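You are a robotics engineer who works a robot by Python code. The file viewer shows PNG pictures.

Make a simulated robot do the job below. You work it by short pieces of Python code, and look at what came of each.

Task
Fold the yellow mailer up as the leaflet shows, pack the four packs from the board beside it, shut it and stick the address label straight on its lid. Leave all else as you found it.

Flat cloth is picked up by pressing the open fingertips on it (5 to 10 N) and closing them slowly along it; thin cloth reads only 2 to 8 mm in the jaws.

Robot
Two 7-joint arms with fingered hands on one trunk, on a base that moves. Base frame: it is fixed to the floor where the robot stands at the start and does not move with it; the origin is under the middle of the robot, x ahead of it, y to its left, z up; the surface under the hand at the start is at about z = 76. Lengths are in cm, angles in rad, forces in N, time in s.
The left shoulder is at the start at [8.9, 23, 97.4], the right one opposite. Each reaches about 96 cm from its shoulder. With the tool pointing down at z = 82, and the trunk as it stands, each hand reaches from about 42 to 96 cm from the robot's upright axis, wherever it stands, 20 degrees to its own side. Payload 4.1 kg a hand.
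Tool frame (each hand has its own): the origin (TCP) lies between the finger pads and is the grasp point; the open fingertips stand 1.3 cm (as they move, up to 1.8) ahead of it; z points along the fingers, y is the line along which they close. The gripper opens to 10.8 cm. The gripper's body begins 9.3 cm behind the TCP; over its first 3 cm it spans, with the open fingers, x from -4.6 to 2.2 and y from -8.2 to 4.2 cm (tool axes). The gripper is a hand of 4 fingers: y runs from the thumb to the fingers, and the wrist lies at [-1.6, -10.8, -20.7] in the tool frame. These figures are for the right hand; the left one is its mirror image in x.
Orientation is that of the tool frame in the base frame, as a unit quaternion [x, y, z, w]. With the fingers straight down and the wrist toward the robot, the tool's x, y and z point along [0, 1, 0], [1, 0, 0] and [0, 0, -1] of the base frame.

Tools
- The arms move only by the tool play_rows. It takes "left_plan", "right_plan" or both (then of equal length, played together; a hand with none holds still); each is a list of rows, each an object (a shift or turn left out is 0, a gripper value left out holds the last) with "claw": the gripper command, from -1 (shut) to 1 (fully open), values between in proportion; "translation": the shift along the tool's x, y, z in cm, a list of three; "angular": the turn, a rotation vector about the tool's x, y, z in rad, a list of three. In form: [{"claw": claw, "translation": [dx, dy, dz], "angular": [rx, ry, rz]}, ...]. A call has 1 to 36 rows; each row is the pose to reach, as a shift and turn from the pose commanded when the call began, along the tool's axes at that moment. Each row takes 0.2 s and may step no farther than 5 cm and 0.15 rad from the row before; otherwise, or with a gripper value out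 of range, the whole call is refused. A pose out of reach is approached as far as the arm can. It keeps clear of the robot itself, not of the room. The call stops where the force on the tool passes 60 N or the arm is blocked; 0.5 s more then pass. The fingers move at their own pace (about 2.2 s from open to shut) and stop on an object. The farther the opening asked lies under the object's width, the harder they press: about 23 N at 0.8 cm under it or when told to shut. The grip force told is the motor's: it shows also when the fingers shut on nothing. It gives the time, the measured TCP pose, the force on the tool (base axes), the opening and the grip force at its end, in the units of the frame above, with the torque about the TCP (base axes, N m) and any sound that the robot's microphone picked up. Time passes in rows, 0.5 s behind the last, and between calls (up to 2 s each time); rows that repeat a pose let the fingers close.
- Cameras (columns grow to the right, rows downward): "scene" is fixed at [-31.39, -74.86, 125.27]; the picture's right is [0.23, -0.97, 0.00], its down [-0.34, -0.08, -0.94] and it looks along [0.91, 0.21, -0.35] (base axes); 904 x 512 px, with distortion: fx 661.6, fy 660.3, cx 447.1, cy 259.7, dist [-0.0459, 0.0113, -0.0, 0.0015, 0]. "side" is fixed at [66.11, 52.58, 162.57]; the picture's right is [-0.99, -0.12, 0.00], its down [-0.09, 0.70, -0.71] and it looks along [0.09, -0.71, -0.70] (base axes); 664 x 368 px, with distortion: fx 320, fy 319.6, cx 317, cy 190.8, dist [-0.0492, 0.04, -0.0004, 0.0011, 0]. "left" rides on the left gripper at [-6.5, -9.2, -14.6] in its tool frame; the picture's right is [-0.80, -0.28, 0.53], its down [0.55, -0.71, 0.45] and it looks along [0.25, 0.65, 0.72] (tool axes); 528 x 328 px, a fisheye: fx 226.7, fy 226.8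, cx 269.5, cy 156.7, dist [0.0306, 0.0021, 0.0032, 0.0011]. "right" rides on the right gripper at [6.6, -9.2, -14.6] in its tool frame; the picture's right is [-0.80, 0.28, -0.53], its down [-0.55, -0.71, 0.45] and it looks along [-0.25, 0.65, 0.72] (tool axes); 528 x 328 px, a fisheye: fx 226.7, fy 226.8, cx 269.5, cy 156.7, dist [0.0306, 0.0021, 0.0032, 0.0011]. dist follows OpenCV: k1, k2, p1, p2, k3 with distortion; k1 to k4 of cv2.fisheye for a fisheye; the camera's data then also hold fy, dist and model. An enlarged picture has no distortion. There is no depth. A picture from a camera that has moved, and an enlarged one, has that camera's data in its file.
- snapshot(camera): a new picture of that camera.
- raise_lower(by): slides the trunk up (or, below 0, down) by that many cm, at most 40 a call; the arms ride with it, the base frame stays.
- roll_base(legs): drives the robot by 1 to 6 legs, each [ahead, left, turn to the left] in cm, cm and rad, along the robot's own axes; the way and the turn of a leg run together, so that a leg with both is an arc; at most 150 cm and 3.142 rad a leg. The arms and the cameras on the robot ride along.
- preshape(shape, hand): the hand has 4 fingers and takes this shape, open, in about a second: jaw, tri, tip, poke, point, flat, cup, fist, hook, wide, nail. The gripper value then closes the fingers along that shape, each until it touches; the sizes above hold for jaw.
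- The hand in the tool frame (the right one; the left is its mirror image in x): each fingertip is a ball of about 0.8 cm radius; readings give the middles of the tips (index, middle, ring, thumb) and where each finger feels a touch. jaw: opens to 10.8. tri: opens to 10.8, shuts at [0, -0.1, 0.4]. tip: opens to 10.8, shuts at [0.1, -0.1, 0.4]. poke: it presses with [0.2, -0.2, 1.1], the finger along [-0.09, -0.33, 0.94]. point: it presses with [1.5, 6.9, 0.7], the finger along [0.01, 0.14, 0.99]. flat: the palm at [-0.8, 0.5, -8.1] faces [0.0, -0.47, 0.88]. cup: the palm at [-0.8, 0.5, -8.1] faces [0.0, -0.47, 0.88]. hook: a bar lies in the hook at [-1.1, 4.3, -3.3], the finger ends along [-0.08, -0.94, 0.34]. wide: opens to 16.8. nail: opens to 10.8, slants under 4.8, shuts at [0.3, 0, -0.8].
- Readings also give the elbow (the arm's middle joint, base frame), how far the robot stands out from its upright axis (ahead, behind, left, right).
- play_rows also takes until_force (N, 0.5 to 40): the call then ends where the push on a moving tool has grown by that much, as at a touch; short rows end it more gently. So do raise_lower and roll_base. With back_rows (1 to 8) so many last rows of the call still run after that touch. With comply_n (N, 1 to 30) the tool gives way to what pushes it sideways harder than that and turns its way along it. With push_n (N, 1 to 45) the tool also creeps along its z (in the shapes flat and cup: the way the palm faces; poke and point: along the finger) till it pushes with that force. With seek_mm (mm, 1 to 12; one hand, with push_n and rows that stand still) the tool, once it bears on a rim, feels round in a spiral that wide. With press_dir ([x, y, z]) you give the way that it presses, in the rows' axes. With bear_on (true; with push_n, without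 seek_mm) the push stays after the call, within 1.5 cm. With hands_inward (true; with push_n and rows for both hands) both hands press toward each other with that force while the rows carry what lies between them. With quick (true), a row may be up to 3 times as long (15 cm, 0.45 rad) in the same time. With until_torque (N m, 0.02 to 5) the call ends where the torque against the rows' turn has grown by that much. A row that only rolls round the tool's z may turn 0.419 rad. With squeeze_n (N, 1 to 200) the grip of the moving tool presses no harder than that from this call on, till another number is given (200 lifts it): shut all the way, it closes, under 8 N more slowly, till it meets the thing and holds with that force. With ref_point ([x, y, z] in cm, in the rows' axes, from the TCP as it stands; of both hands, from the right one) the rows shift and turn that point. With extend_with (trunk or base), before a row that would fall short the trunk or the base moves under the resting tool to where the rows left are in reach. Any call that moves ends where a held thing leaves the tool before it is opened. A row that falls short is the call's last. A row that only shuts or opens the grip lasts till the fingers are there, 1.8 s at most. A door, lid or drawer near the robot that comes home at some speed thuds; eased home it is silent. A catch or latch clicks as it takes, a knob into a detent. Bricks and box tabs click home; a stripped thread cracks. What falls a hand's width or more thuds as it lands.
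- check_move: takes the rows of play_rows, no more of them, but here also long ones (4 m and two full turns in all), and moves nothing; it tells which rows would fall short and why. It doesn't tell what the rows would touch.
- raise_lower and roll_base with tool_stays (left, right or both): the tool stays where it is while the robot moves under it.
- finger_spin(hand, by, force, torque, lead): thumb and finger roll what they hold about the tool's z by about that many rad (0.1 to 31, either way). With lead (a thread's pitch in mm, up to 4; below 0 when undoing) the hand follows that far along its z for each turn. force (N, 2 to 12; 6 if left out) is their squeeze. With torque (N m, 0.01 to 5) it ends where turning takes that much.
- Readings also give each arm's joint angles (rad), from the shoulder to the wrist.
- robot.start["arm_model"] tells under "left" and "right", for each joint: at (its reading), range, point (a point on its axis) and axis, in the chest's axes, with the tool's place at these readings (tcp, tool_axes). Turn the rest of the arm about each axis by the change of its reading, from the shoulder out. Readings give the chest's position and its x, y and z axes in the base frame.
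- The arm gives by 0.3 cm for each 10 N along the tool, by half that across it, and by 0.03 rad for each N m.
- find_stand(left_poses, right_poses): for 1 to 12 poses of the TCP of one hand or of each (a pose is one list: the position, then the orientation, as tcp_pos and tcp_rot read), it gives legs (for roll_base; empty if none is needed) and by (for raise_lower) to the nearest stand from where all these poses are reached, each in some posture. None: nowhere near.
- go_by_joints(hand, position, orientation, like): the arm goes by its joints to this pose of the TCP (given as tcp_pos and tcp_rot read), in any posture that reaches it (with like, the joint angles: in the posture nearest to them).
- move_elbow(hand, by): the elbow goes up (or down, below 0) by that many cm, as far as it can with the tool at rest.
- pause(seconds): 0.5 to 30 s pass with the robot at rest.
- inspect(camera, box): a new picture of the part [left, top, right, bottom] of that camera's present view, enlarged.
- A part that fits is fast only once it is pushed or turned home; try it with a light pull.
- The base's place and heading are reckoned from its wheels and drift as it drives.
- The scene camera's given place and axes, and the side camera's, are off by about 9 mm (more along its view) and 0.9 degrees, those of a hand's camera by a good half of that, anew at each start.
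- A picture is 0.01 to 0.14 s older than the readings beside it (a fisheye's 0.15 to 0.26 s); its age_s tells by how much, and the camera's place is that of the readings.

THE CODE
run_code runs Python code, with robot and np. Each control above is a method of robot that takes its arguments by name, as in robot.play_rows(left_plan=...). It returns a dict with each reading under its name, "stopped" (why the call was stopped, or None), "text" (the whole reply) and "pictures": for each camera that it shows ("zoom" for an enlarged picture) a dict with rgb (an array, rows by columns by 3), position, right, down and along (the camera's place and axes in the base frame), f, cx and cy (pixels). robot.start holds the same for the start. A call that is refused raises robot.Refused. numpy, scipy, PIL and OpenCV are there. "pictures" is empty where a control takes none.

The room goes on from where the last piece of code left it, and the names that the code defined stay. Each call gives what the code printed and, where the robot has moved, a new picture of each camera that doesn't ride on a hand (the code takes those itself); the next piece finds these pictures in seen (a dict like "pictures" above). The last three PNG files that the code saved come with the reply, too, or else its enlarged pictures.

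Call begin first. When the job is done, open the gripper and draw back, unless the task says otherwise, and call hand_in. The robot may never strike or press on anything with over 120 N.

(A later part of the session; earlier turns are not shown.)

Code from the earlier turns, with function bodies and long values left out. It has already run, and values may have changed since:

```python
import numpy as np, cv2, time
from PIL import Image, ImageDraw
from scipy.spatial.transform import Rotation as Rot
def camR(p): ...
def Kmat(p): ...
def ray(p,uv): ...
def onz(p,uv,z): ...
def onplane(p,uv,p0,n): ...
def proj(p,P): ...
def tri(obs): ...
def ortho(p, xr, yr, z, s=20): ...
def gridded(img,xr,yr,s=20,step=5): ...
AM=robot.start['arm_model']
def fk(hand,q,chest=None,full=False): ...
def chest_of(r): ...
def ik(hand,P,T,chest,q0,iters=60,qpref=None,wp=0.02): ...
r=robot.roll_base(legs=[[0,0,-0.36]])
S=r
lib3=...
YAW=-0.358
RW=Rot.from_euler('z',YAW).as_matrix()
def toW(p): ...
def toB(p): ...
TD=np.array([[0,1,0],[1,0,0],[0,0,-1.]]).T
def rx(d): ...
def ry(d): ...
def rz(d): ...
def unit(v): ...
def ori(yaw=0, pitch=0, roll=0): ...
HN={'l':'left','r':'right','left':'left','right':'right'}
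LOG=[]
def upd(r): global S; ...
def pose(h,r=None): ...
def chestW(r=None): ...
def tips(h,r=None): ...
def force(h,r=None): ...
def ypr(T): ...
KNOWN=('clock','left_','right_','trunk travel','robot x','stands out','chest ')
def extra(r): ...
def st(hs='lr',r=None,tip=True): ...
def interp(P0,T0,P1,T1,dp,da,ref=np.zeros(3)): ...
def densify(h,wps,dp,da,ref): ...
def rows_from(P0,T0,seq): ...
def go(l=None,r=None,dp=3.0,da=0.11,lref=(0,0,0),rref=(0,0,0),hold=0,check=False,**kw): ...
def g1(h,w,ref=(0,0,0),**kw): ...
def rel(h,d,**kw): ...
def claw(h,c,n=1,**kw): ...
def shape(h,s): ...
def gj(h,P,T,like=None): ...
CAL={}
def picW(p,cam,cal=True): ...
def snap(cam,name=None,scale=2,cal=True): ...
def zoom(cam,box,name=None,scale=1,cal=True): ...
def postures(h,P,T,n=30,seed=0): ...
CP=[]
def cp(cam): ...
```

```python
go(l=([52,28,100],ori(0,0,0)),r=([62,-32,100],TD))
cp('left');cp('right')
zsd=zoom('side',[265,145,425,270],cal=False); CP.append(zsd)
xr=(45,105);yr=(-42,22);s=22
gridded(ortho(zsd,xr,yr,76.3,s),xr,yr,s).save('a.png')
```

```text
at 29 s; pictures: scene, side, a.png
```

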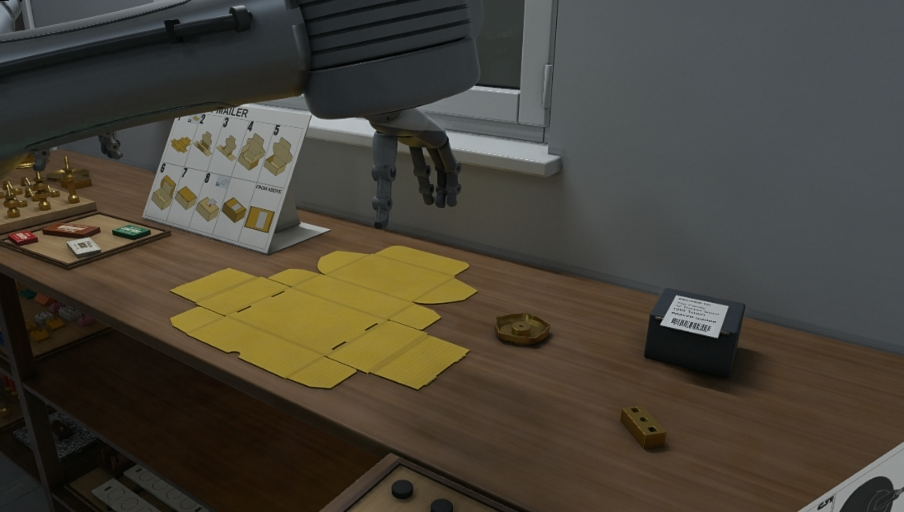

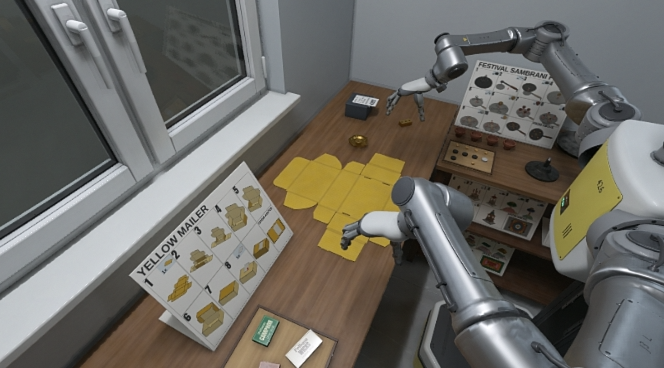

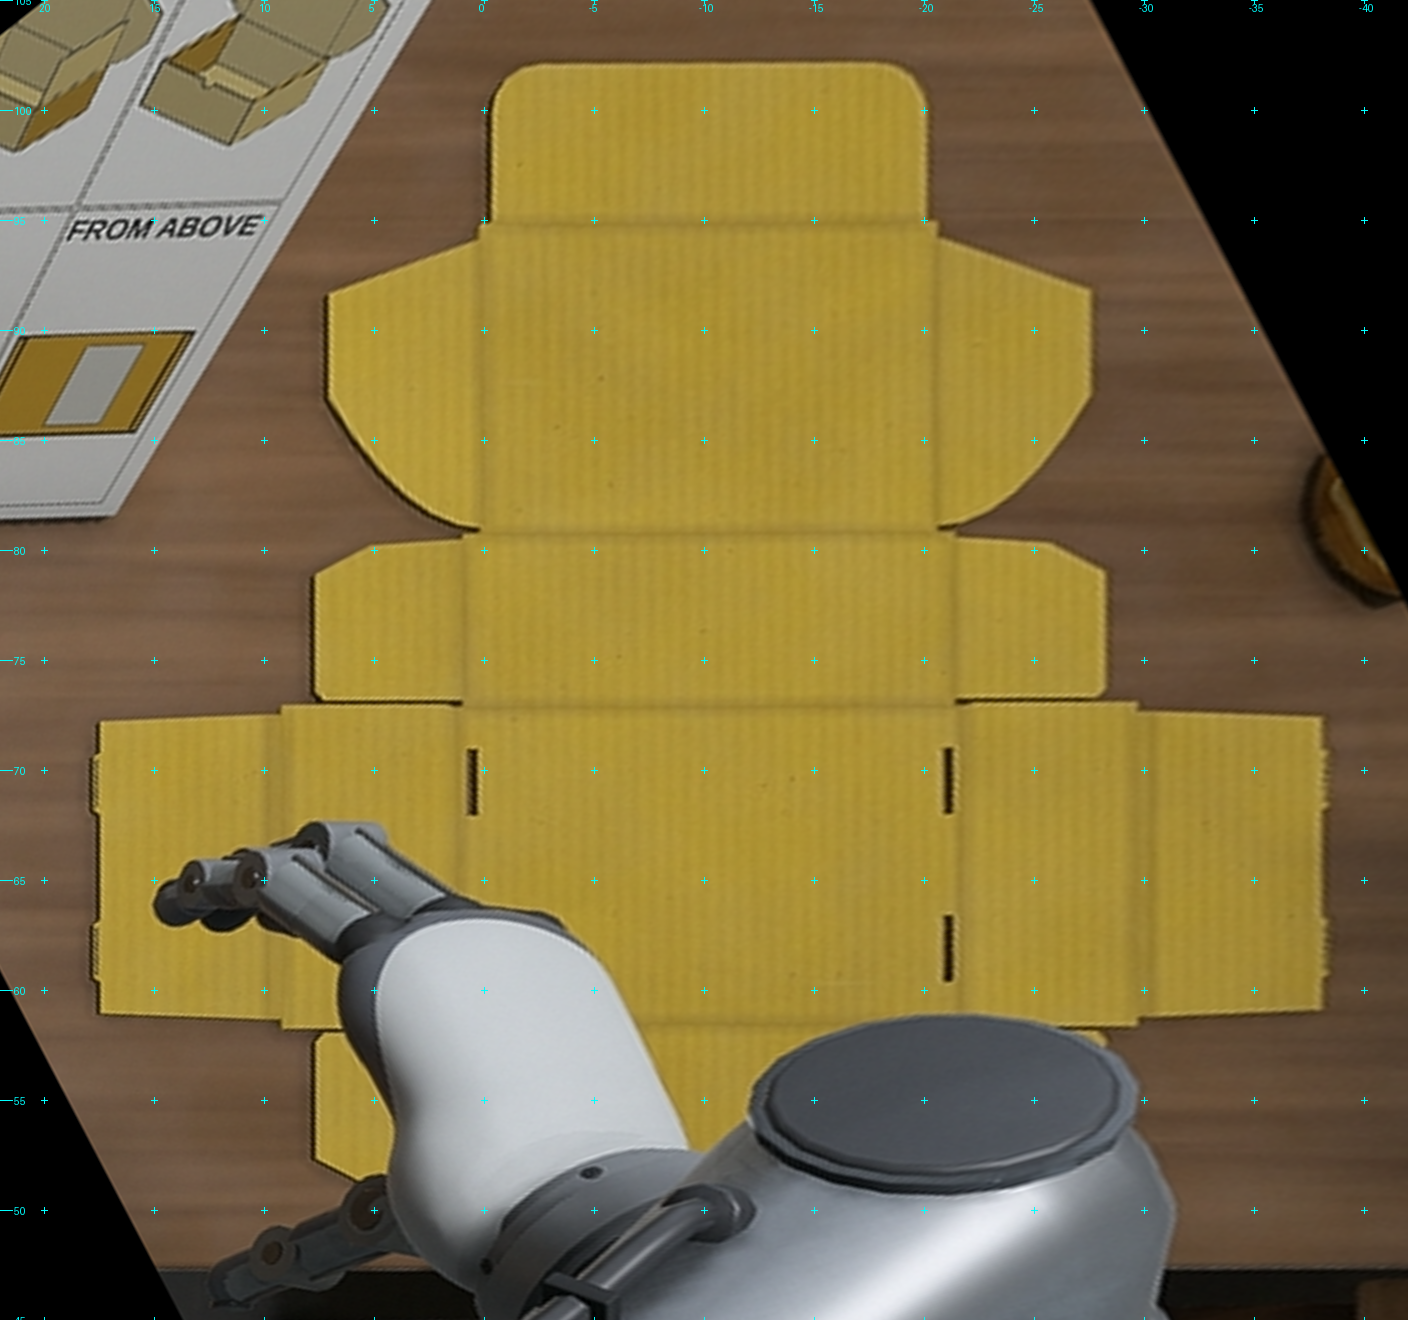

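```python
from scipy.optimize import least_squares
from scipy import ndimage as ndi
half=[(36.5,0),(36.5,7.6)]+[(34.2+2.3*np.cos(t),7.55+2.3*np.sin(t)) for t in np.linspace(0.2,np.pi/2,6)]+[(29.25,9.85),(29.25,10.4),(28.5,10.4),(26.05,17.35),(21.3,17.35),(19.4,16.1),(17.9,14.9),(16.7,13.6),(15.8,12.2),(15.4,11.0),(15.3,10.4),(15.05,10.4),(15.05,11.25),(14.85,11.25),(14.6,15.4),(13.3,18),(8,18),(7.6,17.6),(7.35,17.6),(7.35,19.5),(6.95,19.5),(6.65,27.8),(5.2,27.8),(5.0,28.15),(2.6,28.15),(2.4,27.8)]
half+=[(-a,b) for a,b in half[::-1][:10]]+[(-13.3,18),(-14.6,15.4),(-14.85,11.25),(-15.05,11.25),(-15.05,1.1),(-14.3,0.8),(-14.0,0)]
poly=np.array(half+[(a,-b) for a,b in half[::-1]])
SS=40
M=np.zeros((70*SS,70*SS),np.uint8)
def a2p(ab): return (np.array(ab)[:,::-1]+np.array([35,25]))*SS
cv2.fillPoly(M,[np.round(a2p(poly)*16).astype(np.int32)],1,shift=4)
SDF=(ndi.distance_transform_edt(M==0)-ndi.distance_transform_edt(M==1))/SS
def yell(rgb):
    f=rgb.astype(float)+2
    return (f[...,1]-f[...,2])/(f[...,1]+f[...,2])
def contour(p,up=3):
    f=cv2.resize(p['rgb'],None,fx=up,fy=up,interpolation=cv2.INTER_CUBIC).astype(float)
    y=f[...,1]-f[...,2]
    m0=((yell(f)>0.38)&(f[...,1]>60)).astype(np.uint8)
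    n,l,stt,_=cv2.connectedComponentsWithStats(m0); k=1+np.argmax(stt[1:,4]); m0=(l==k)
    core=ndi.binary_erosion(m0,iterations=3*up)
    loc=cv2.GaussianBlur(y*core,(0,0),6*up)/np.maximum(cv2.GaussianBlur(core*1.0,(0,0),6*up),1e-4)
    m=(y>0.5*(loc+12))&ndi.binary_dilation(m0,iterations=2*up)
    m=cv2.morphologyEx(m.astype(np.uint8),cv2.MORPH_CLOSE,np.ones((2*up+1,2*up+1)))
    c=max(cv2.findContours(m,cv2.RETR_EXTERNAL,cv2.CHAIN_APPROX_NONE)[0],key=len)[:,0,:]
    c=(c+0.5)/up-0.5
    return c[np.linspace(0,len(c)-1,300).astype(int)]
CC=[contour(p) for p in CP]
Rays=[ray(p,c)@camR(p) for p,c in zip(CP,CC)]
cams=['left','right','scene','side']
def backp(x,i):
    p=CP[i];c=x[5+6*cams.index(p['cam']):][:6];R=camR(p)
    o=p['position']+R@c[:3];d=Rays[i]@(R@Rot.from_rotvec(c[3:]).as_matrix()).T
    t=(x[3]-o[2])/d[:,2];X=o+d*t[:,None]
    ab=((X-np.array([x[0],x[1],0]))@rz(np.degrees(x[2])))[:,:2]/x[4]
    return ab,t
def res(x,sig=0.1,raw=False):
    out=[]
    for i in range(len(CP)):
        ab,t=backp(x,i);q=a2p(ab)
        d=ndi.map_coordinates(SDF,[q[:,1],q[:,0]],order=1,mode='nearest')
        out.append(d)
    if raw:return out
    d=np.concatenate(out)/sig
    d=np.sign(d)*np.sqrt(np.log1p(d*d))*0.3
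    pri=np.concatenate([x[5+6*k:][:6]/np.array([s1]*3+[s2]*3) for k,(s1,s2) in enumerate([(.35,.006),(.35,.006),(.8,.012),(.8,.012)])])
    return np.r_[d,pri,(x[4]-1)/0.02]
x=np.r_[65,-9,0,76.3,1,np.zeros(24)]
for sig in (2,0.7,0.25,0.1):
    x=least_squares(res,x,args=(sig,),x_scale=np.r_[1,1,.02,1,.02,np.tile([1,1,1,.02,.02,.02],4)],max_nfev=30).x
    print(sig,x[:5].round(3).tolist())
print(x[5:].reshape(4,6).round(4).tolist())
print([(p['cam'],round(float(np.median(np.abs(d))),2)) for p,d in zip(CP,res(x,raw=True))])
im=np.zeros((70*20,70*20,3),np.uint8);im[cv2.resize(M,(1400,1400))>0]=60
for i,p in enumerate(CP):
    ab,t=backp(x,i)
    for q in a2p(ab)/2: cv2.circle(im,tuple(np.round(q).astype(int).tolist()),1,{'left':(255,80,80),'right':(80,255,80),'scene':(255,255,0),'side':(80,200,255)}[p['cam']],-1)
Image.fromarray(im[::-1,::-1]).save('a.png')
```

```text
2 [64.481, -8.797, 0.0, 76.476, 0.979]
0.7 [64.672, -8.892, 0.001, 76.517, 0.982]
0.25 [65.023, -8.897, 0.001, 76.706, 0.984]
0.1 [65.19, -8.857, 0.003, 76.742, 0.984]
[[-0.398, -0.1138, 0.2066, -0.0014, -0.0026, -0.006], [0.8431, -0.1876, 0.5176, 0.0019, 0.0045, 0.0085], [0.7907, -0.261, 0.8931, -0.0148, -0.004, -0.0179], [-0.1395, 0.5249, 0.2176, -0.0022, 0.0016, -0.0009]]
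[('scene', 0.04), ('left', 0.08), ('right', 0.09), ('left', 0.1), ('right', 0.11), ('left', 0.08), ('right', 0.08), ('left', 0.1), ('right', 0.09), ('left', 0.12), ('right', 0.15), ('left', 0.09), ('right', 0.09), ('side', 0.06)]
at 29 s; pictures: a.png
```

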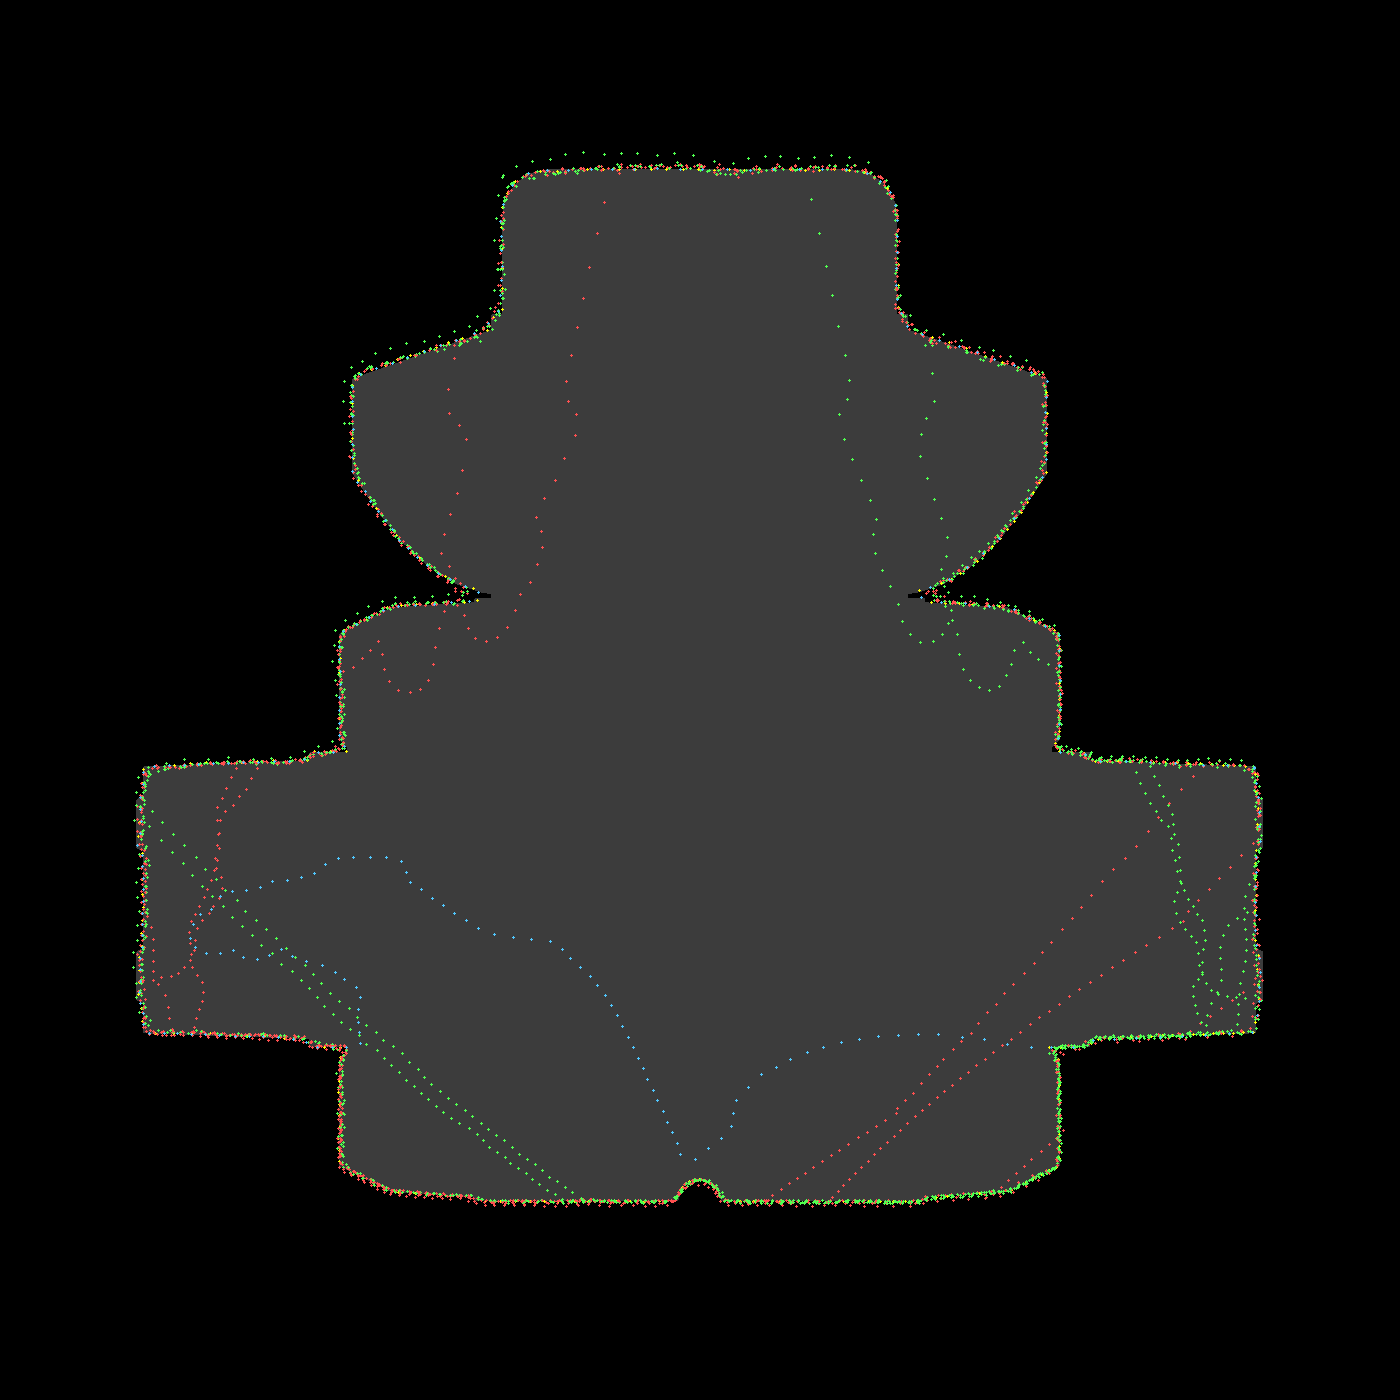

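```python
for k,c in enumerate(cams): CAL[c]=x[5+6*k:][:6].copy()
XCAL=x.copy()
go(l=([62,-6,90],ori(-48,0,0)),r=([60,-42,112],TD))
pS=snap('scene')
def zoomat(cam,P,w,name=None,scale=1):
    p={'scene':pS,'side':pD}.get(cam) if cam in('scene','side') else snap(cam)
    uv=proj(p,P)[0];d=np.linalg.norm(np.array(P)-p['position']);H,W=p['rgb'].shape[:2]
    hw=w/2/d*p['f'];hh=hw*H/W
    return zoom(cam,[max(0,uv[0]-hw),max(0,uv[1]-hh),min(W,uv[0]+hw),min(H,uv[1]+hh)],name,scale)
pD=snap('side')
SH={}
def shot(name):
    P,T=pose('l'); z=zoomat('scene',P+T@np.array([0,0,-6]),38)
    im=Image.fromarray(z['rgb']);d=ImageDraw.Draw(im)
    for q in proj(z,np.vstack([tips('l'),P])): d.ellipse([q[0]-2,q[1]-2,q[0]+2,q[1]+2],fill=(255,0,0))
    d.text((160,5),name+' w=%.1f'%S['left_width'],fill=(255,255,0))
    SH[name]=dict(pic=z,tips=S['left_fingertips'],w=S['left_width'],pose=(P,T)); print(name,S['left_width'],S['left_fingertips'])
    return np.array(im)[:,130:780]
ims=[]
shape('l','nail');ims.append(shot('nail1'))
for c in (0,-0.25,-0.6,-1):
    claw('l',c);ims.append(shot('nail%g'%c))
claw('l',1)
for sname in ('poke','point','flat','hook'):
    shape('l',sname);ims.append(shot(sname))
Image.fromarray(np.vstack([np.hstack(ims[3*i:3*i+3]) for i in range(3)])).save('a.png')
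```

```text
nail1 10.04 [[0.0, 6.11, 0.31], [0.95, -0.47, -4.91], [2.69, -0.77, -5.36], [0.7, -6.08, 0.2]]
nail0 5.38 [[-0.02, 3.39, -0.46], [1.06, -0.44, -5.06], [2.65, -0.61, -6.0], [0.17, -3.59, -0.64]]
nail-0.25 3.98 [[-0.01, 2.67, -0.65], [1.06, -0.44, -5.06], [2.66, -0.85, -5.86], [0.08, -2.92, -0.93]]
nail-0.6 2.05 [[-0.17, 1.78, -0.71], [0.91, -0.36, -5.11], [2.71, -0.79, -6.02], [0.01, -1.9, -0.95]]
nail-1 0.02 [[-0.42, 0.63, -0.68], [1.01, -0.34, -5.22], [2.73, -0.66, -6.21], [-0.31, -0.49, -0.93]]
poke 0.0 [[-0.16, 0.77, 0.54], [1.01, -0.39, -4.66], [2.72, -0.65, -5.53], [-0.69, -0.04, -4.2]]
point 0.0 [[-1.57, 7.01, -0.11], [1.17, -0.79, -5.78], [2.75, -1.17, -6.27], [-1.11, 3.6, -2.9]]
flat 10.39 [[-1.19, 10.22, -2.4], [1.16, 10.6, -1.33], [3.53, 9.91, -1.87], [-1.43, 5.33, -2.96]]
hook 3.99 [[-0.97, 5.25, -1.23], [1.16, 4.25, -1.07], [3.08, 3.61, -1.58], [-1.15, 4.64, -2.23]]
at 46 s; pictures: scene, side, a.png
```

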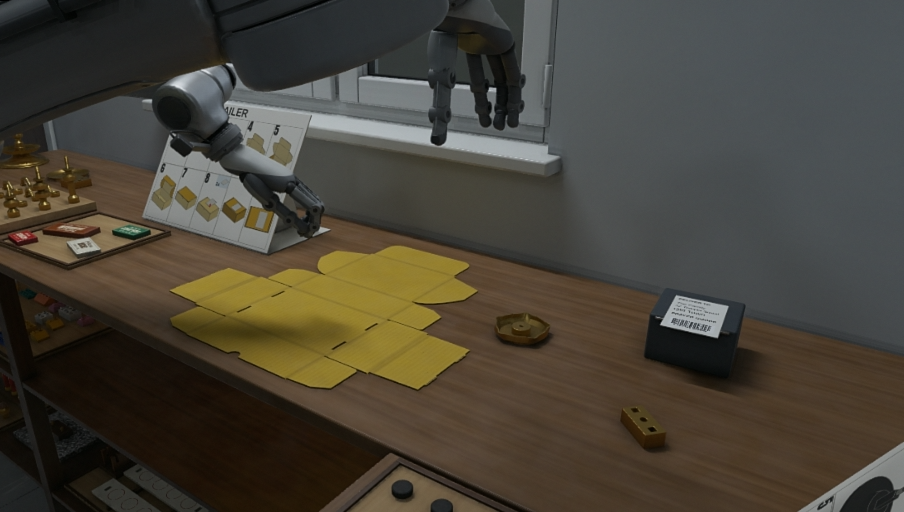

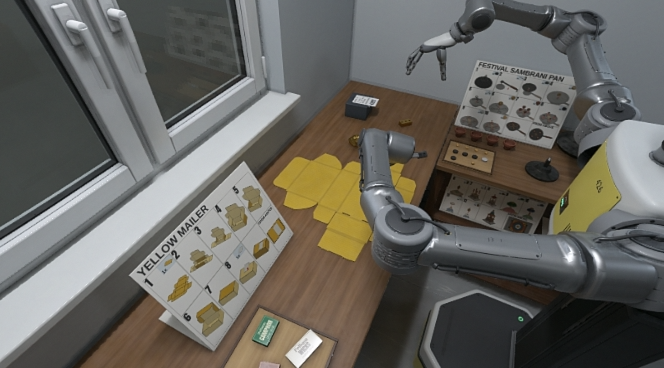

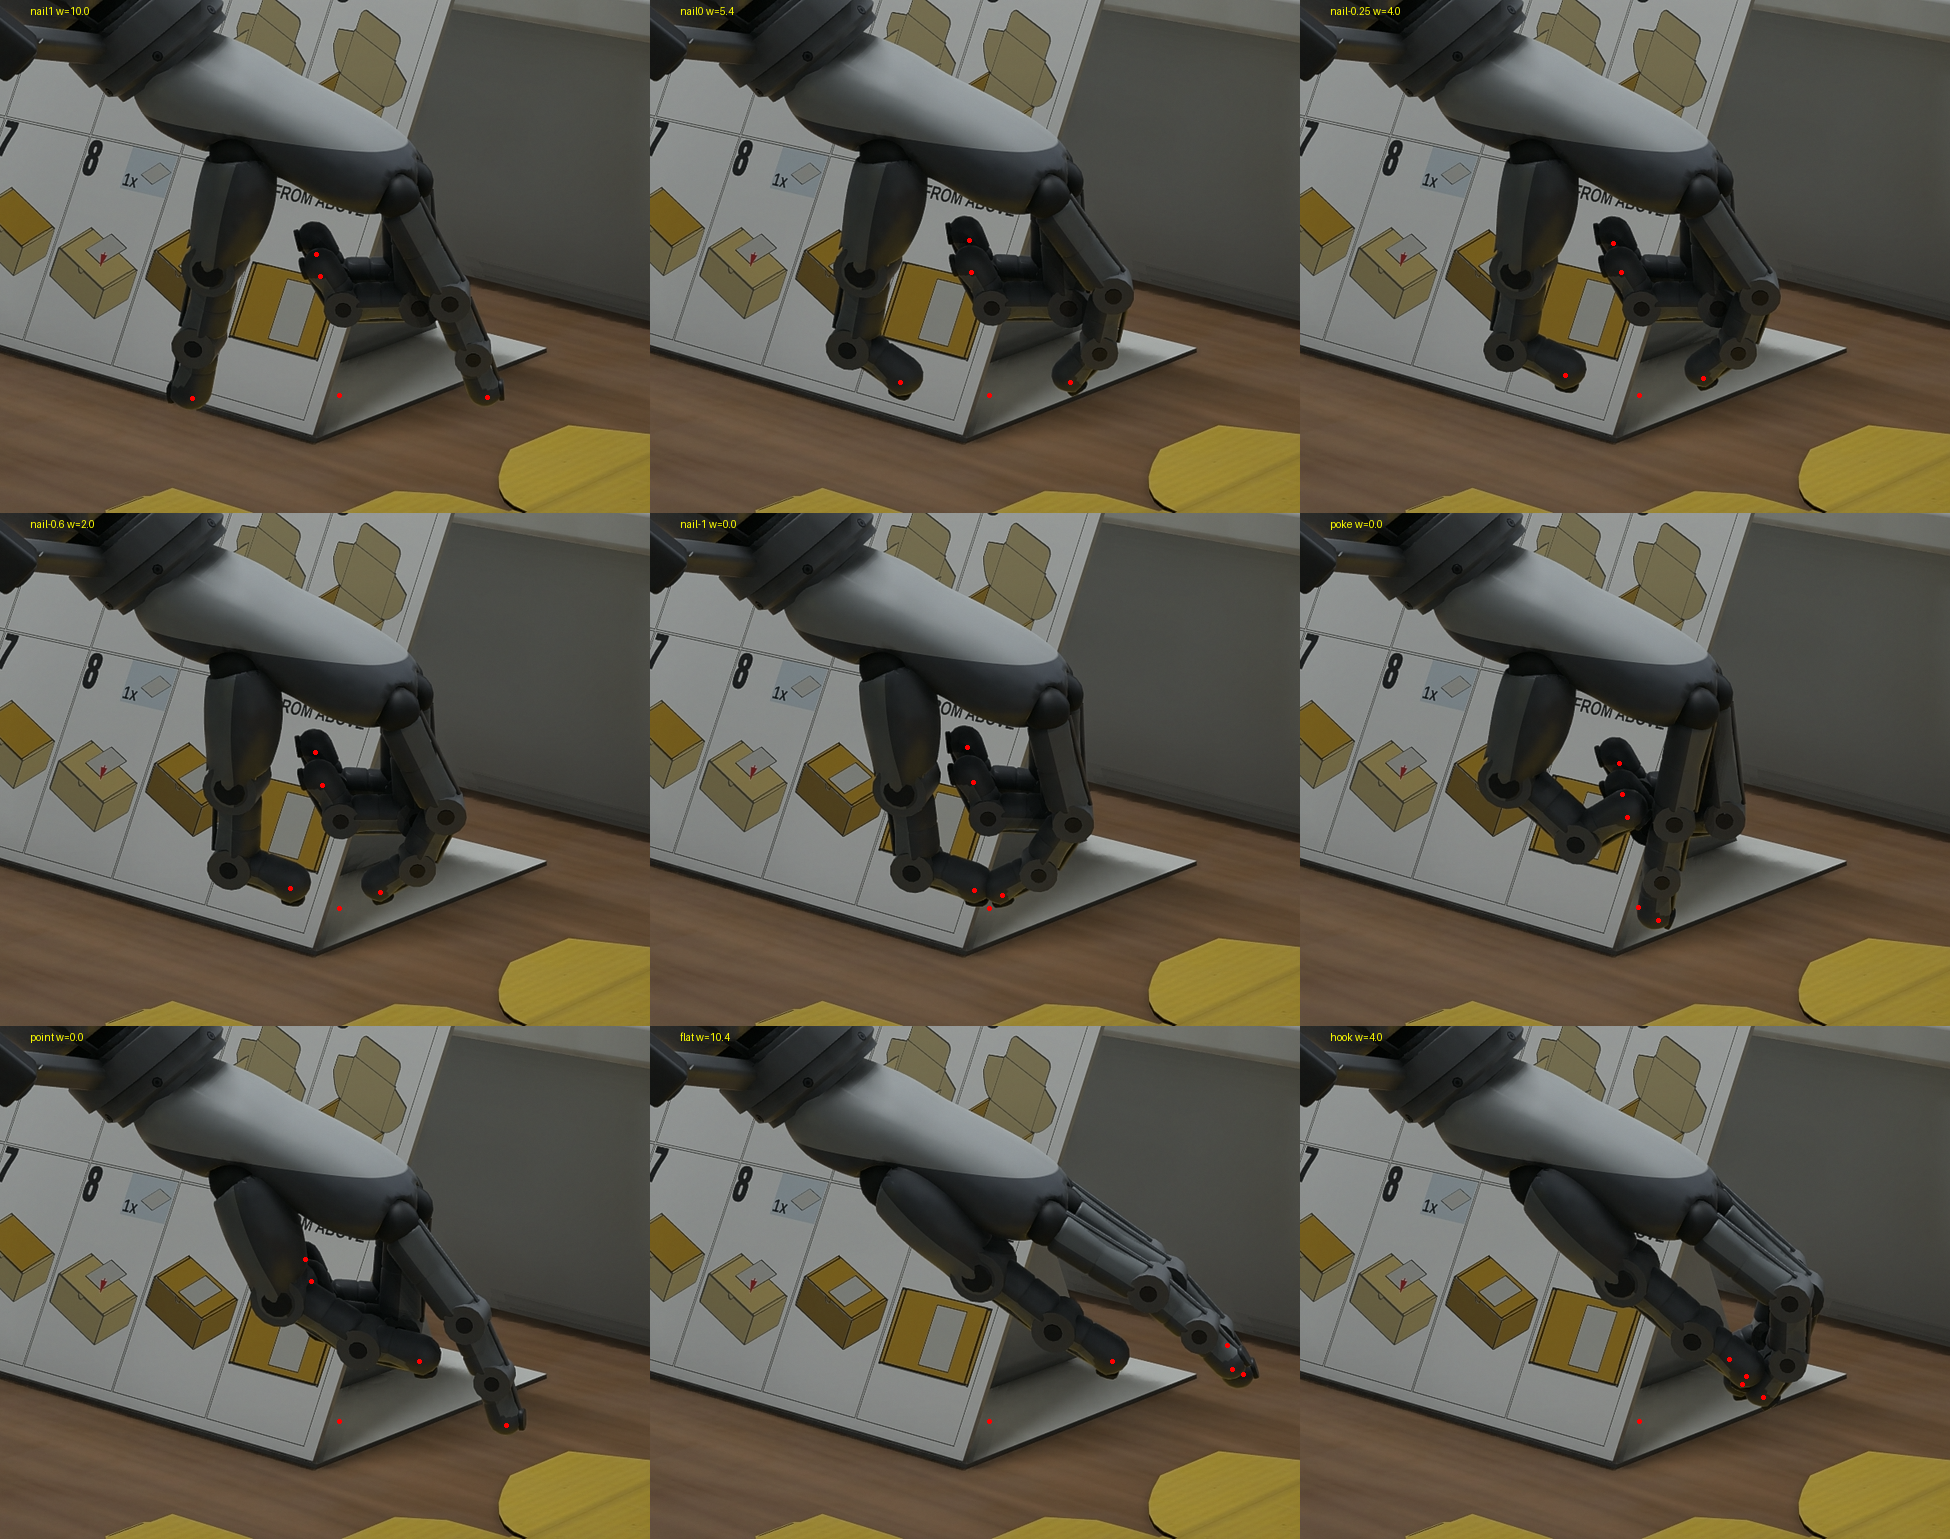

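```python
shape('l','nail');claw('l',-0.3)
go(l=([58,-10,98],ori(-40,0,0)))
P,T=pose('l')
z=zoomat('scene',P+T@np.array([0,0,-1.5]),13,'a.png',1.5)
st('l')
shape('r','poke')
go(r=([56,-44,84],TD)); 
r=go(r=([56,-44,76],TD),dp=0.3,until_force=3); st('r')
r=upd(robot.pause(seconds=1)); print(r['text'])
```

```text
l P [58.15 -9.94 97.89] ypr [-40.1  -0.   -0.1] F [-0.2  0.2 -0.1] w 3.78 gf 0.1 nail q [ 1.59  0.62 -1.26  1.67 -1.9   1.09 -2.37] elb [ 47.  32. 121.]
   tips [[60.18, -11.8, 98.55], [58.37, -8.97, 102.92], [59.26, -7.35, 103.86], [56.03, -8.05, 98.72]]
   >> None ["left joints allow a turn about the tool's z of: [0.349, -6.283]"]
r P [ 56.1  -44.09  77.26] ypr [-0.1  0.1  0.3] F [0.2 0.2 1.1] w 0.0 gf 0.1 poke q [ 0.99  1.54 -1.45  1.79 -2.14  0.52 -2.25] elb [ 22. -60. 118.]
   tips [[56.11, -43.75, 76.88], [55.63, -45.12, 82.38], [55.32, -46.83, 83.2], [55.79, -43.47, 81.66]]
   >> stopped in row 26 (right hand): the force on the tool changed by as much as was asked; the commanded pose now lies on the row's line, as far along as the tool got ['right_touch: [[0.57, 0.33, 1.19], -, -, -]', "right joints allow a turn about the tool's z of: [5.934, 0.0]", "stopped in row 26 (right hand): the force on the tool changed by as much as was asked; the commanded pose now lies on the row's line, as far along as the tool got"]
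clock: 61.9
left_tcp_pos: [50.98, -29.7, 97.88]
left_tcp_rot: [0.967, 0.253, 0.0, -0.001]
left_force: [-0.1, -0.1, 0.5]
left_mean force: [-0.3, -0.1, -0.28]
left_wrist_torque: [-0.02, 0.02, -0.01]
left_width: 3.78
left_grip_force: 0.0
left_shape: nail
left_fingertips: [[-0.12, 2.75, -0.66], [0.88, -0.46, -5.03], [2.69, -0.82, -5.97], [0.08, -2.84, -0.83]]
left_joint angles: [1.599, 0.62, -1.272, 1.663, -1.887, 1.086, -2.37]
left_elbow: [54.59, 13.23, 120.81]
right_tcp_pos: [37.11, -60.96, 77.28]
right_tcp_rot: [0.822, 0.57, -0.002, -0.003]
right_force: [0.1, 0.0, 1.2]
right_mean force: [-0.28, -0.15, 1.0]
right_wrist_torque: [-0.02, 0.01, 0.01]
right_width: 0.0
right_grip_force: 0.0
right_shape: poke
right_fingertips: [[0.34, 0.01, 0.38], [-1.0, -0.45, -5.13], [-2.71, -0.76, -5.96], [0.65, -0.3, -4.4]]
right_touch: [[0.59, 0.38, 1.23], -, -, -]
right_joint angles: [0.995, 1.539, -1.45, 1.784, -2.129, 0.527, -2.264]
right_elbow: [-0.38, -63.65, 117.68]
trunk travel left (down, up): [-64.8, 29.2]
robot x, y, heading: [0.05, 0.22, -0.357]
stands out: [64.1, 28.9, 37.3, 67.4]
chest position: [0.19, -0.36, 114.12]
chest axes: [[0.9369, -0.3497, -0.004], [0.3497, 0.9369, 0.0019], [0.0031, -0.0031, 1.0]]
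at 62 s; pictures: scene, side, a.png
```

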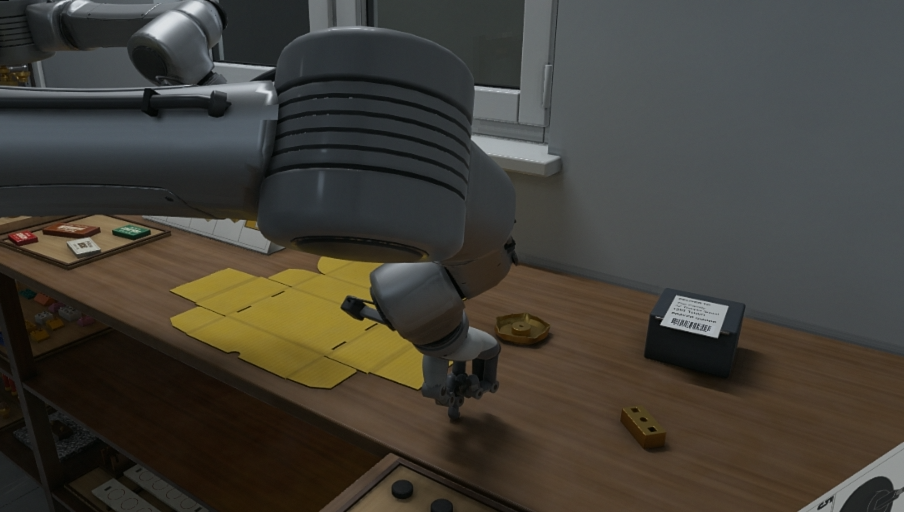

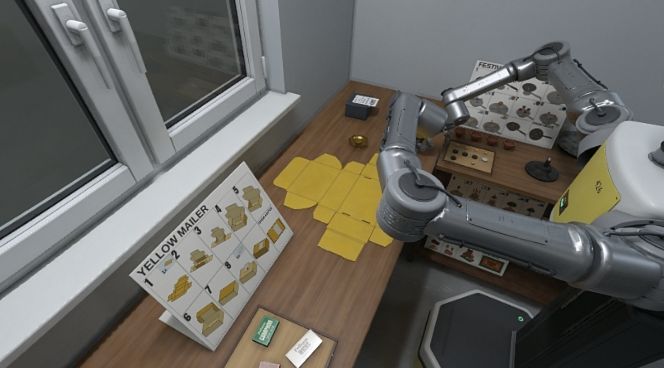

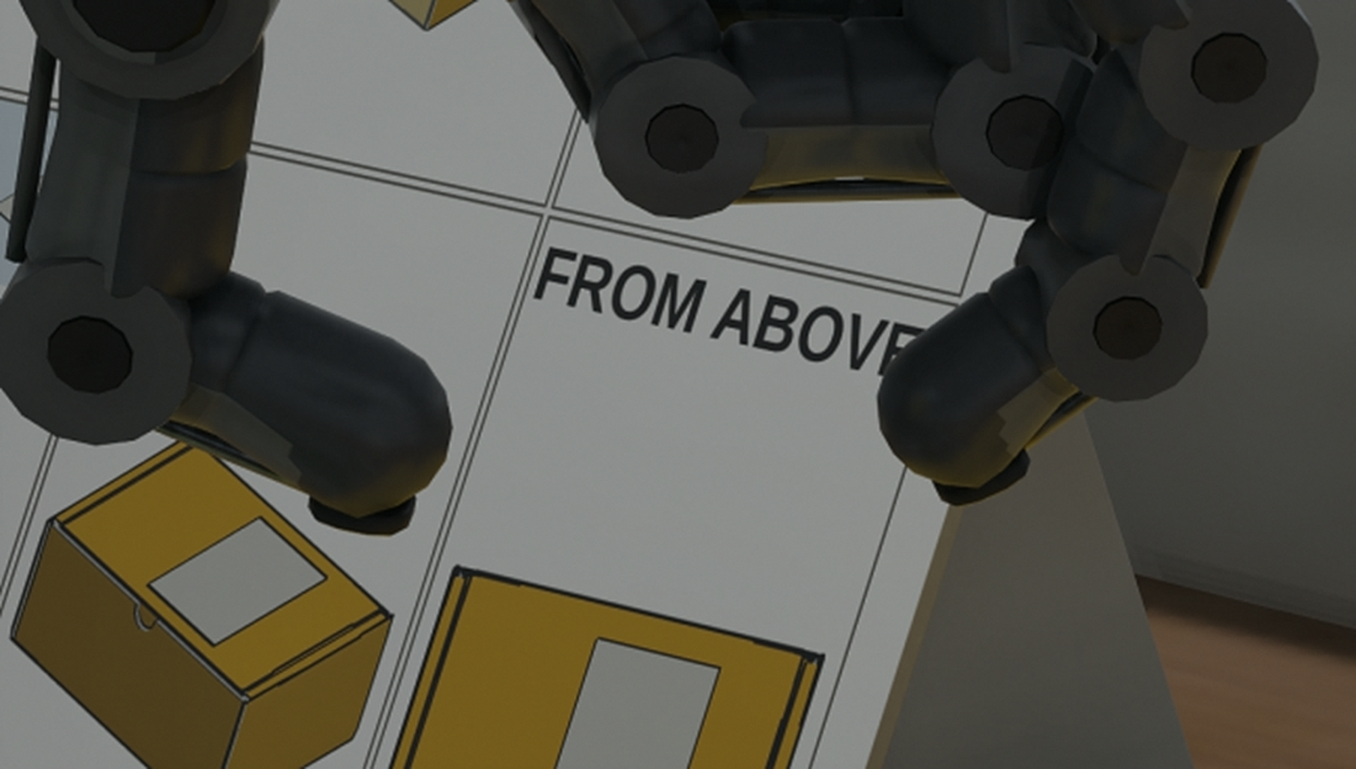

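```python
def res2(x,sig): return np.r_[res(x,sig),(x[3]-76.42)/0.02]
x=least_squares(res2,XCAL,args=(0.1,),x_scale=np.r_[1,1,.02,1,.02,np.tile([1,1,1,.02,.02,.02],4)],max_nfev=40).x
print(x[:5].round(3).tolist(),x[5:].reshape(4,6).round(3).tolist())
print([(p['cam'][0],round(float(np.median(np.abs(d))),2)) for p,d in zip(CP,res(x,raw=True))])
for k,c in enumerate(cams): CAL[c]=x[5+6*k:][:6].copy()
pS=snap('scene');pD=snap('side')
rel('r',[0,0,12])
shape('l','poke')
go(l=[([62,-2,95],ori(-60)),([66,-2.5,82],ori(-75))]); 
r=go(l=([66,-2.5,76],ori(-75)),dp=0.4,until_force=2); st('l')
def hold(h,n=10,k=6,**kw):
    return upd(robot.play_rows(**{HN[h]+'_plan':[{}]*k},push_n=n,bear_on=True,**kw))
r=hold('l',10,press_dir=[0,0,1]); st('l')
shape('r','nail'); claw('r',0); robot.pause(seconds=1); st('r')
```

```text
[65.163, -8.851, 0.003, 76.429, 0.985] [[-0.262, 0.053, 0.37, -0.002, -0.003, -0.006], [0.702, -0.048, 0.664, 0.002, 0.004, 0.008], [0.816, 0.01, 0.876, -0.015, -0.004, -0.018], [-0.124, 0.701, 0.261, -0.003, 0.001, -0.001]]
[('s', 0.04), ('l', 0.09), ('r', 0.1), ('l', 0.09), ('r', 0.11), ('l', 0.07), ('r', 0.08), ('l', 0.11), ('r', 0.1), ('l', 0.09), ('r', 0.2), ('l', 0.09), ('r', 0.1), ('s', 0.06)]
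l P [61.6  -2.93 94.85] ypr [-57.    0.4   0.3] F [0.5 0.1 0.4] w 0.04 gf 0.0 poke q [ 1.48  0.77 -1.33  1.58 -1.61  0.85 -3.  ] elb [ 44.  38. 118.]
   tips [[61.38, -3.08, 94.52], [62.17, -2.03, 99.97], [63.41, -0.86, 100.79], [60.96, -2.99, 99.3]]
   >> None ['left hand out of reach, approached as far as the arm can: row 2 (row 2: joint 7 at its end (1 is at the shoulder); short by 0.4 cm and 0.017 rad)', "left joints allow a turn about the tool's z of: [0.0, -6.283]"]
l P [61.71 -2.93 92.38] ypr [-57.    0.4   0.3] F [ 0.8 -1.   0.8] w 0.04 gf 0.0 poke q [ 1.45  0.76 -1.35  1.58 -1.64  0.82 -3.  ] elb [ 45.  38. 117.]
   tips [[61.49, -3.08, 92.05], [62.28, -2.04, 97.5], [63.51, -0.87, 98.32], [61.07, -2.99, 96.83]]
   >> None ['left_mean force: [-0.04, -0.23, 0.15]', 'right_mean force: [-0.11, 0.04, -0.29]', "left joints allow a turn about the tool's z of: [0.0, -6.283]"]
r P [ 56.08 -44.04  89.39] ypr [-0.1 -0.2  0.1] F [-0.7  1.2  0.7] w 5.34 gf 0.0 nail q [ 1.13  1.7  -1.39  1.87 -1.84  0.66 -2.49] elb [ 18. -60. 123.]
   tips [[59.25, -43.87, 89.81], [55.67, -44.95, 94.62], [55.28, -46.75, 95.52], [52.8, -44.27, 89.94]]
   >> None ['left_mean force: [0.0, -0.07, 0.11]', 'right_mean force: [-0.04, -0.17, 0.0]', "right joints allow a turn about the tool's z of: [5.934, -0.175]"]
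at 75 s; pictures: scene, side
```

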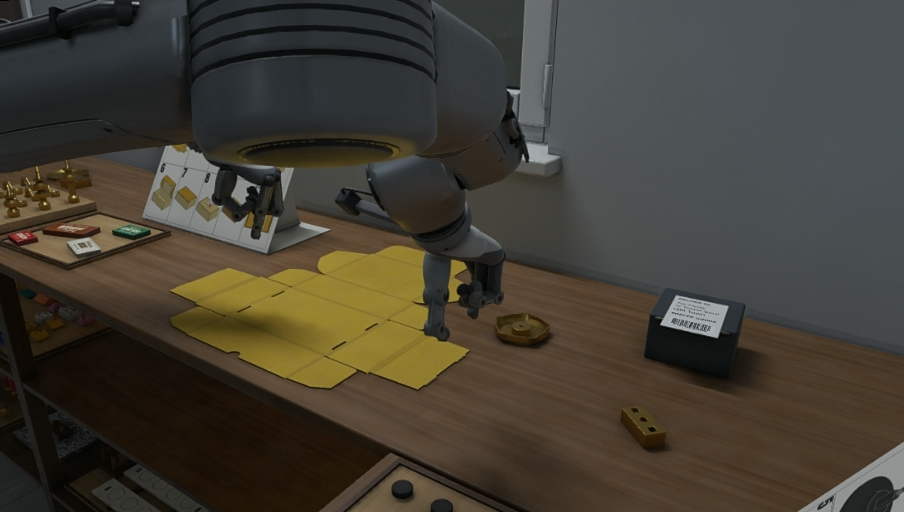

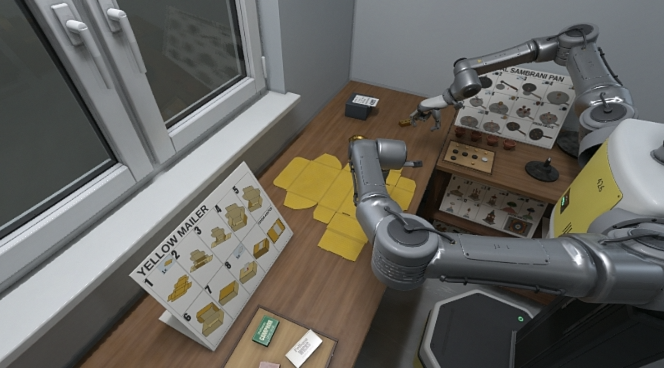

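```python
QA=np.array([1.4,1.1,-1.3,1.8,-1.9,1.0,-2.1]);QB=np.array([1.2,1.1,-1.2,2.1,1.1,-1.2,1.2])
def marg(h,q):
    rg=np.array(AM[HN[h]]['range']);m=np.minimum(q-rg[:,0],rg[:,1]-q);return m.min(),int(m.argmin())+1
for dz in (-8,0,12):
  cp_,cR_=chestW();ch=(cp_+[0,0,dz],cR_)
  print('trunk',dz)
  for h,P,sg in (('left',[65,-2,79],-1),('right',[65,-16,79],1)):
    for nm,Q in (('A',QA),('B',QB)):
      for pit in (0,35):
        line=''
        for yaw in (-90,-45,0,45,90,135):
            q,ep,ea,pts=ik(h,np.array(P,float),ori(sg*yaw)@rx(0)@np.eye(3) if pit==0 else ori(sg*yaw,pit),ch,Q,60,qpref=Q)
            m,j=marg(h,q)
            line+=' | %4d %s m%.2f j%d q6=%.1f ez%3d'%(yaw,'ok' if ep<.1 and ea<.01 else 'NO',m,j,q[5],pts[3][2])
        print(h[0],nm,pit,line)
```

```text
trunk -8
l A 0  |  -90 ok m0.24 j6 q6=1.8 ez111 |  -45 ok m0.52 j6 q6=1.5 ez114 |    0 ok m0.75 j5 q6=1.2 ez112 |   45 ok m0.28 j7 q6=0.7 ez110 |   90 NO m0.38 j5 q6=0.3 ez112 |  135 NO m0.02 j5 q6=0.1 ez107
l A 35  |  -90 NO m0.23 j4 q6=1.0 ez 98 |  -45 ok m0.26 j6 q6=1.7 ez113 |    0 NO m0.66 j7 q6=0.8 ez107 |   45 ok m0.23 j5 q6=0.5 ez 93 |   90 ok m0.34 j5 q6=-0.8 ez112 |  135 NO m0.02 j5 q6=1.0 ez103
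l B 0  |  -90 NO m0.81 j6 q6=-1.2 ez104 |  -45 ok m0.32 j6 q6=-1.7 ez108 |    0 ok m0.57 j6 q6=-1.4 ez101 |   45 ok m0.66 j4 q6=-1.0 ez100 |   90 ok m0.91 j6 q6=-1.1 ez 98 |  135 ok m0.40 j6 q6=-1.6 ez100
l B 35  |  -90 NO m0.81 j6 q6=-1.2 ez 83 |  -45 NO m0.68 j2 q6=-1.2 ez 88 |    0 ok m0.45 j6 q6=-1.6 ez 85 |   45 ok m0.60 j4 q6=-0.6 ez 85 |   90 NO m0.60 j4 q6=-0.2 ez 99 |  135 NO m0.22 j4 q6=-0.6 ez 99
r A 0  |  -90 ok m0.35 j6 q6=1.7 ez114 |  -45 ok m0.56 j6 q6=1.4 ez114 |    0 ok m0.70 j5 q6=1.1 ez111 |   45 NO m0.30 j7 q6=0.5 ez113 |   90 NO m0.02 j5 q6=0.1 ez103 |  135 NO m0.02 j5 q6=-2.0 ez101
r A 35  |  -90 NO m0.96 j5 q6=1.0 ez106 |  -45 ok m0.28 j6 q6=1.7 ez116 |    0 NO m0.68 j7 q6=0.8 ez112 |   45 ok m0.48 j5 q6=0.0 ez104 |   90 ok m0.21 j5 q6=-1.1 ez112 |  135 NO m0.20 j4 q6=1.0 ez120
r B 0  |  -90 NO m0.81 j6 q6=-1.2 ez103 |  -45 ok m0.31 j6 q6=-1.7 ez106 |    0 ok m0.44 j4 q6=-1.3 ez101 |   45 ok m0.54 j4 q6=-0.8 ez103 |   90 ok m0.80 j6 q6=-1.2 ez 98 |  135 ok m0.33 j6 q6=-1.7 ez101
r B 35  |  -90 NO m0.67 j4 q6=-1.2 ez 89 |  -45 NO m0.76 j4 q6=-1.2 ez 97 |    0 ok m0.42 j4 q6=-1.3 ez 88 |   45 ok m0.54 j4 q6=-0.2 ez 91 |   90 NO m0.43 j4 q6=-0.4 ez101 |  135 NO m0.14 j4 q6=-0.7 ez105
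trunk 0
l A 0  |  -90 ok m0.28 j6 q6=1.7 ez112 |  -45 ok m0.56 j6 q6=1.4 ez116 |    0 ok m0.63 j5 q6=1.1 ez115 |   45 ok m0.33 j7 q6=0.5 ez115 |   90 NO m0.15 j5 q6=0.2 ez113 |  135 NO m0.02 j5 q6=0.3 ez104
l A 35  |  -90 NO m0.14 j4 q6=1.0 ez102 |  -45 ok m0.27 j6 q6=1.7 ez113 |    0 NO m0.50 j7 q6=0.6 ez109 |   45 NO m0.58 j3 q6=-0.1 ez118 |   90 ok m0.34 j5 q6=-0.9 ez114 |  135 NO m0.02 j5 q6=1.0 ez109
l B 0  |  -90 NO m0.81 j6 q6=-1.2 ez109 |  -45 ok m0.26 j6 q6=-1.7 ez106 |    0 ok m0.61 j6 q6=-1.4 ez102 |   45 ok m0.76 j4 q6=-0.9 ez103 |   90 ok m0.94 j2 q6=-1.0 ez102 |  135 ok m0.45 j6 q6=-1.6 ez104
l B 35  |  -90 NO m0.59 j4 q6=-1.2 ez 85 |  -45 NO m0.58 j2 q6=-1.2 ez 92 |    0 ok m0.59 j6 q6=-1.4 ez 89 |   45 ok m0.76 j4 q6=-0.4 ez 88 |   90 NO m0.74 j4 q6=0.0 ez102 |  135 NO m0.18 j4 q6=-0.8 ez102
r A 0  |  -90 ok m0.39 j6 q6=1.6 ez116 |  -45 ok m0.61 j6 q6=1.4 ez117 |    0 ok m0.55 j5 q6=1.0 ez114 |   45 NO m0.30 j7 q6=0.4 ez117 |   90 NO m0.17 j5 q6=0.4 ez107 |  135 NO m0.02 j4 q6=1.0 ez121
r A 35  |  -90 NO m0.17 j4 q6=1.4 ez103 |  -45 ok m0.29 j6 q6=1.7 ez117 |    0 NO m0.68 j7 q6=0.9 ez119 |   45 ok m0.43 j5 q6=-0.1 ez106 |   90 ok m0.23 j5 q6=-1.2 ez114 |  135 NO m0.06 j4 q6=1.0 ez127
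r B 0  |  -90 NO m0.81 j6 q6=-1.2 ez109 |  -45 ok m0.30 j6 q6=-1.7 ez106 |    0 ok m0.55 j4 q6=-1.2 ez103 |   45 ok m0.63 j4 q6=-0.7 ez106 |   90 ok m0.88 j6 q6=-1.1 ez102 |  135 ok m0.39 j6 q6=-1.6 ez104
r B 35  |  -90 NO m0.81 j6 q6=-1.2 ez 93 |  -45 NO m0.81 j6 q6=-1.2 ez 99 |    0 ok m0.60 j4 q6=-1.2 ez 91 |   45 ok m0.68 j4 q6=-0.1 ez 94 |   90 NO m0.52 j4 q6=-0.2 ez110 |  135 NO m0.26 j4 q6=-0.7 ez110
trunk 12
l A 0  |  -90 ok m0.20 j4 q6=1.6 ez114 |  -45 ok m0.54 j2 q6=1.3 ez119 |    0 ok m0.47 j5 q6=1.0 ez119 |   45 ok m0.35 j7 q6=0.3 ez120 |   90 NO m0.07 j5 q6=0.1 ez117 |  135 NO m0.02 j5 q6=0.1 ez120
l A 35  |  -90 NO m0.39 j5 q6=1.4 ez111 |  -45 ok m0.18 j2 q6=1.7 ez114 |    0 NO m0.26 j7 q6=-0.4 ez101 |   45 ok m0.19 j5 q6=0.1 ez101 |   90 ok m0.32 j5 q6=-1.1 ez114 |  135 NO m0.07 j5 q6=1.0 ez119
l B 0  |  -90 NO m0.81 j6 q6=-1.2 ez118 |  -45 ok m0.33 j6 q6=-1.7 ez106 |    0 ok m0.76 j6 q6=-1.2 ez105 |   45 ok m0.90 j2 q6=-0.7 ez108 |   90 ok m0.80 j2 q6=-0.9 ez108 |  135 NO m0.33 j4 q6=-1.5 ez113
l B 35  |  -90 NO m0.81 j6 q6=-1.2 ez100 |  -45 NO m0.51 j4 q6=-1.2 ez126 |    0 ok m0.71 j2 q6=-1.2 ez 97 |   45 ok m0.79 j2 q6=-0.2 ez 94 |   90 ok m0.76 j3 q6=0.9 ez108 |  135 NO m0.55 j4 q6=-0.5 ez114
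r A 0  |  -90 ok m0.48 j6 q6=1.5 ez118 |  -45 ok m0.61 j5 q6=1.3 ez120 |    0 ok m0.35 j5 q6=0.9 ez118 |   45 ok m0.25 j3 q6=-0.1 ez129 |   90 NO m0.02 j5 q6=0.1 ez114 |  135 NO m0.02 j5 q6=0.3 ez117
r A 35  |  -90 NO m0.03 j4 q6=1.8 ez110 |  -45 NO m0.72 j4 q6=0.8 ez114 |    0 NO m0.33 j7 q6=0.4 ez116 |   45 ok m0.33 j7 q6=-0.3 ez110 |   90 ok m0.26 j5 q6=-1.4 ez113 |  135 NO m0.28 j4 q6=0.7 ez136
r B 0  |  -90 NO m0.81 j6 q6=-1.2 ez126 |  -45 ok m0.38 j6 q6=-1.6 ez106 |    0 ok m0.80 j4 q6=-1.1 ez107 |   45 ok m0.85 j4 q6=-0.6 ez111 |   90 ok m0.96 j6 q6=-1.0 ez108 |  135 ok m0.44 j6 q6=-1.6 ez110
r B 35  |  -90 NO m0.81 j6 q6=-1.2 ez103 |  -45 ok m0.27 j6 q6=-1.7 ez 95 |    0 ok m0.95 j4 q6=-1.0 ez 99 |   45 ok m0.98 j4 q6=0.1 ez100 |   90 NO m0.72 j4 q6=-0.1 ez117 |  135 NO m0.40 j4 q6=-0.5 ez116
at 75 s; pictures: none, as the robot has not moved
```

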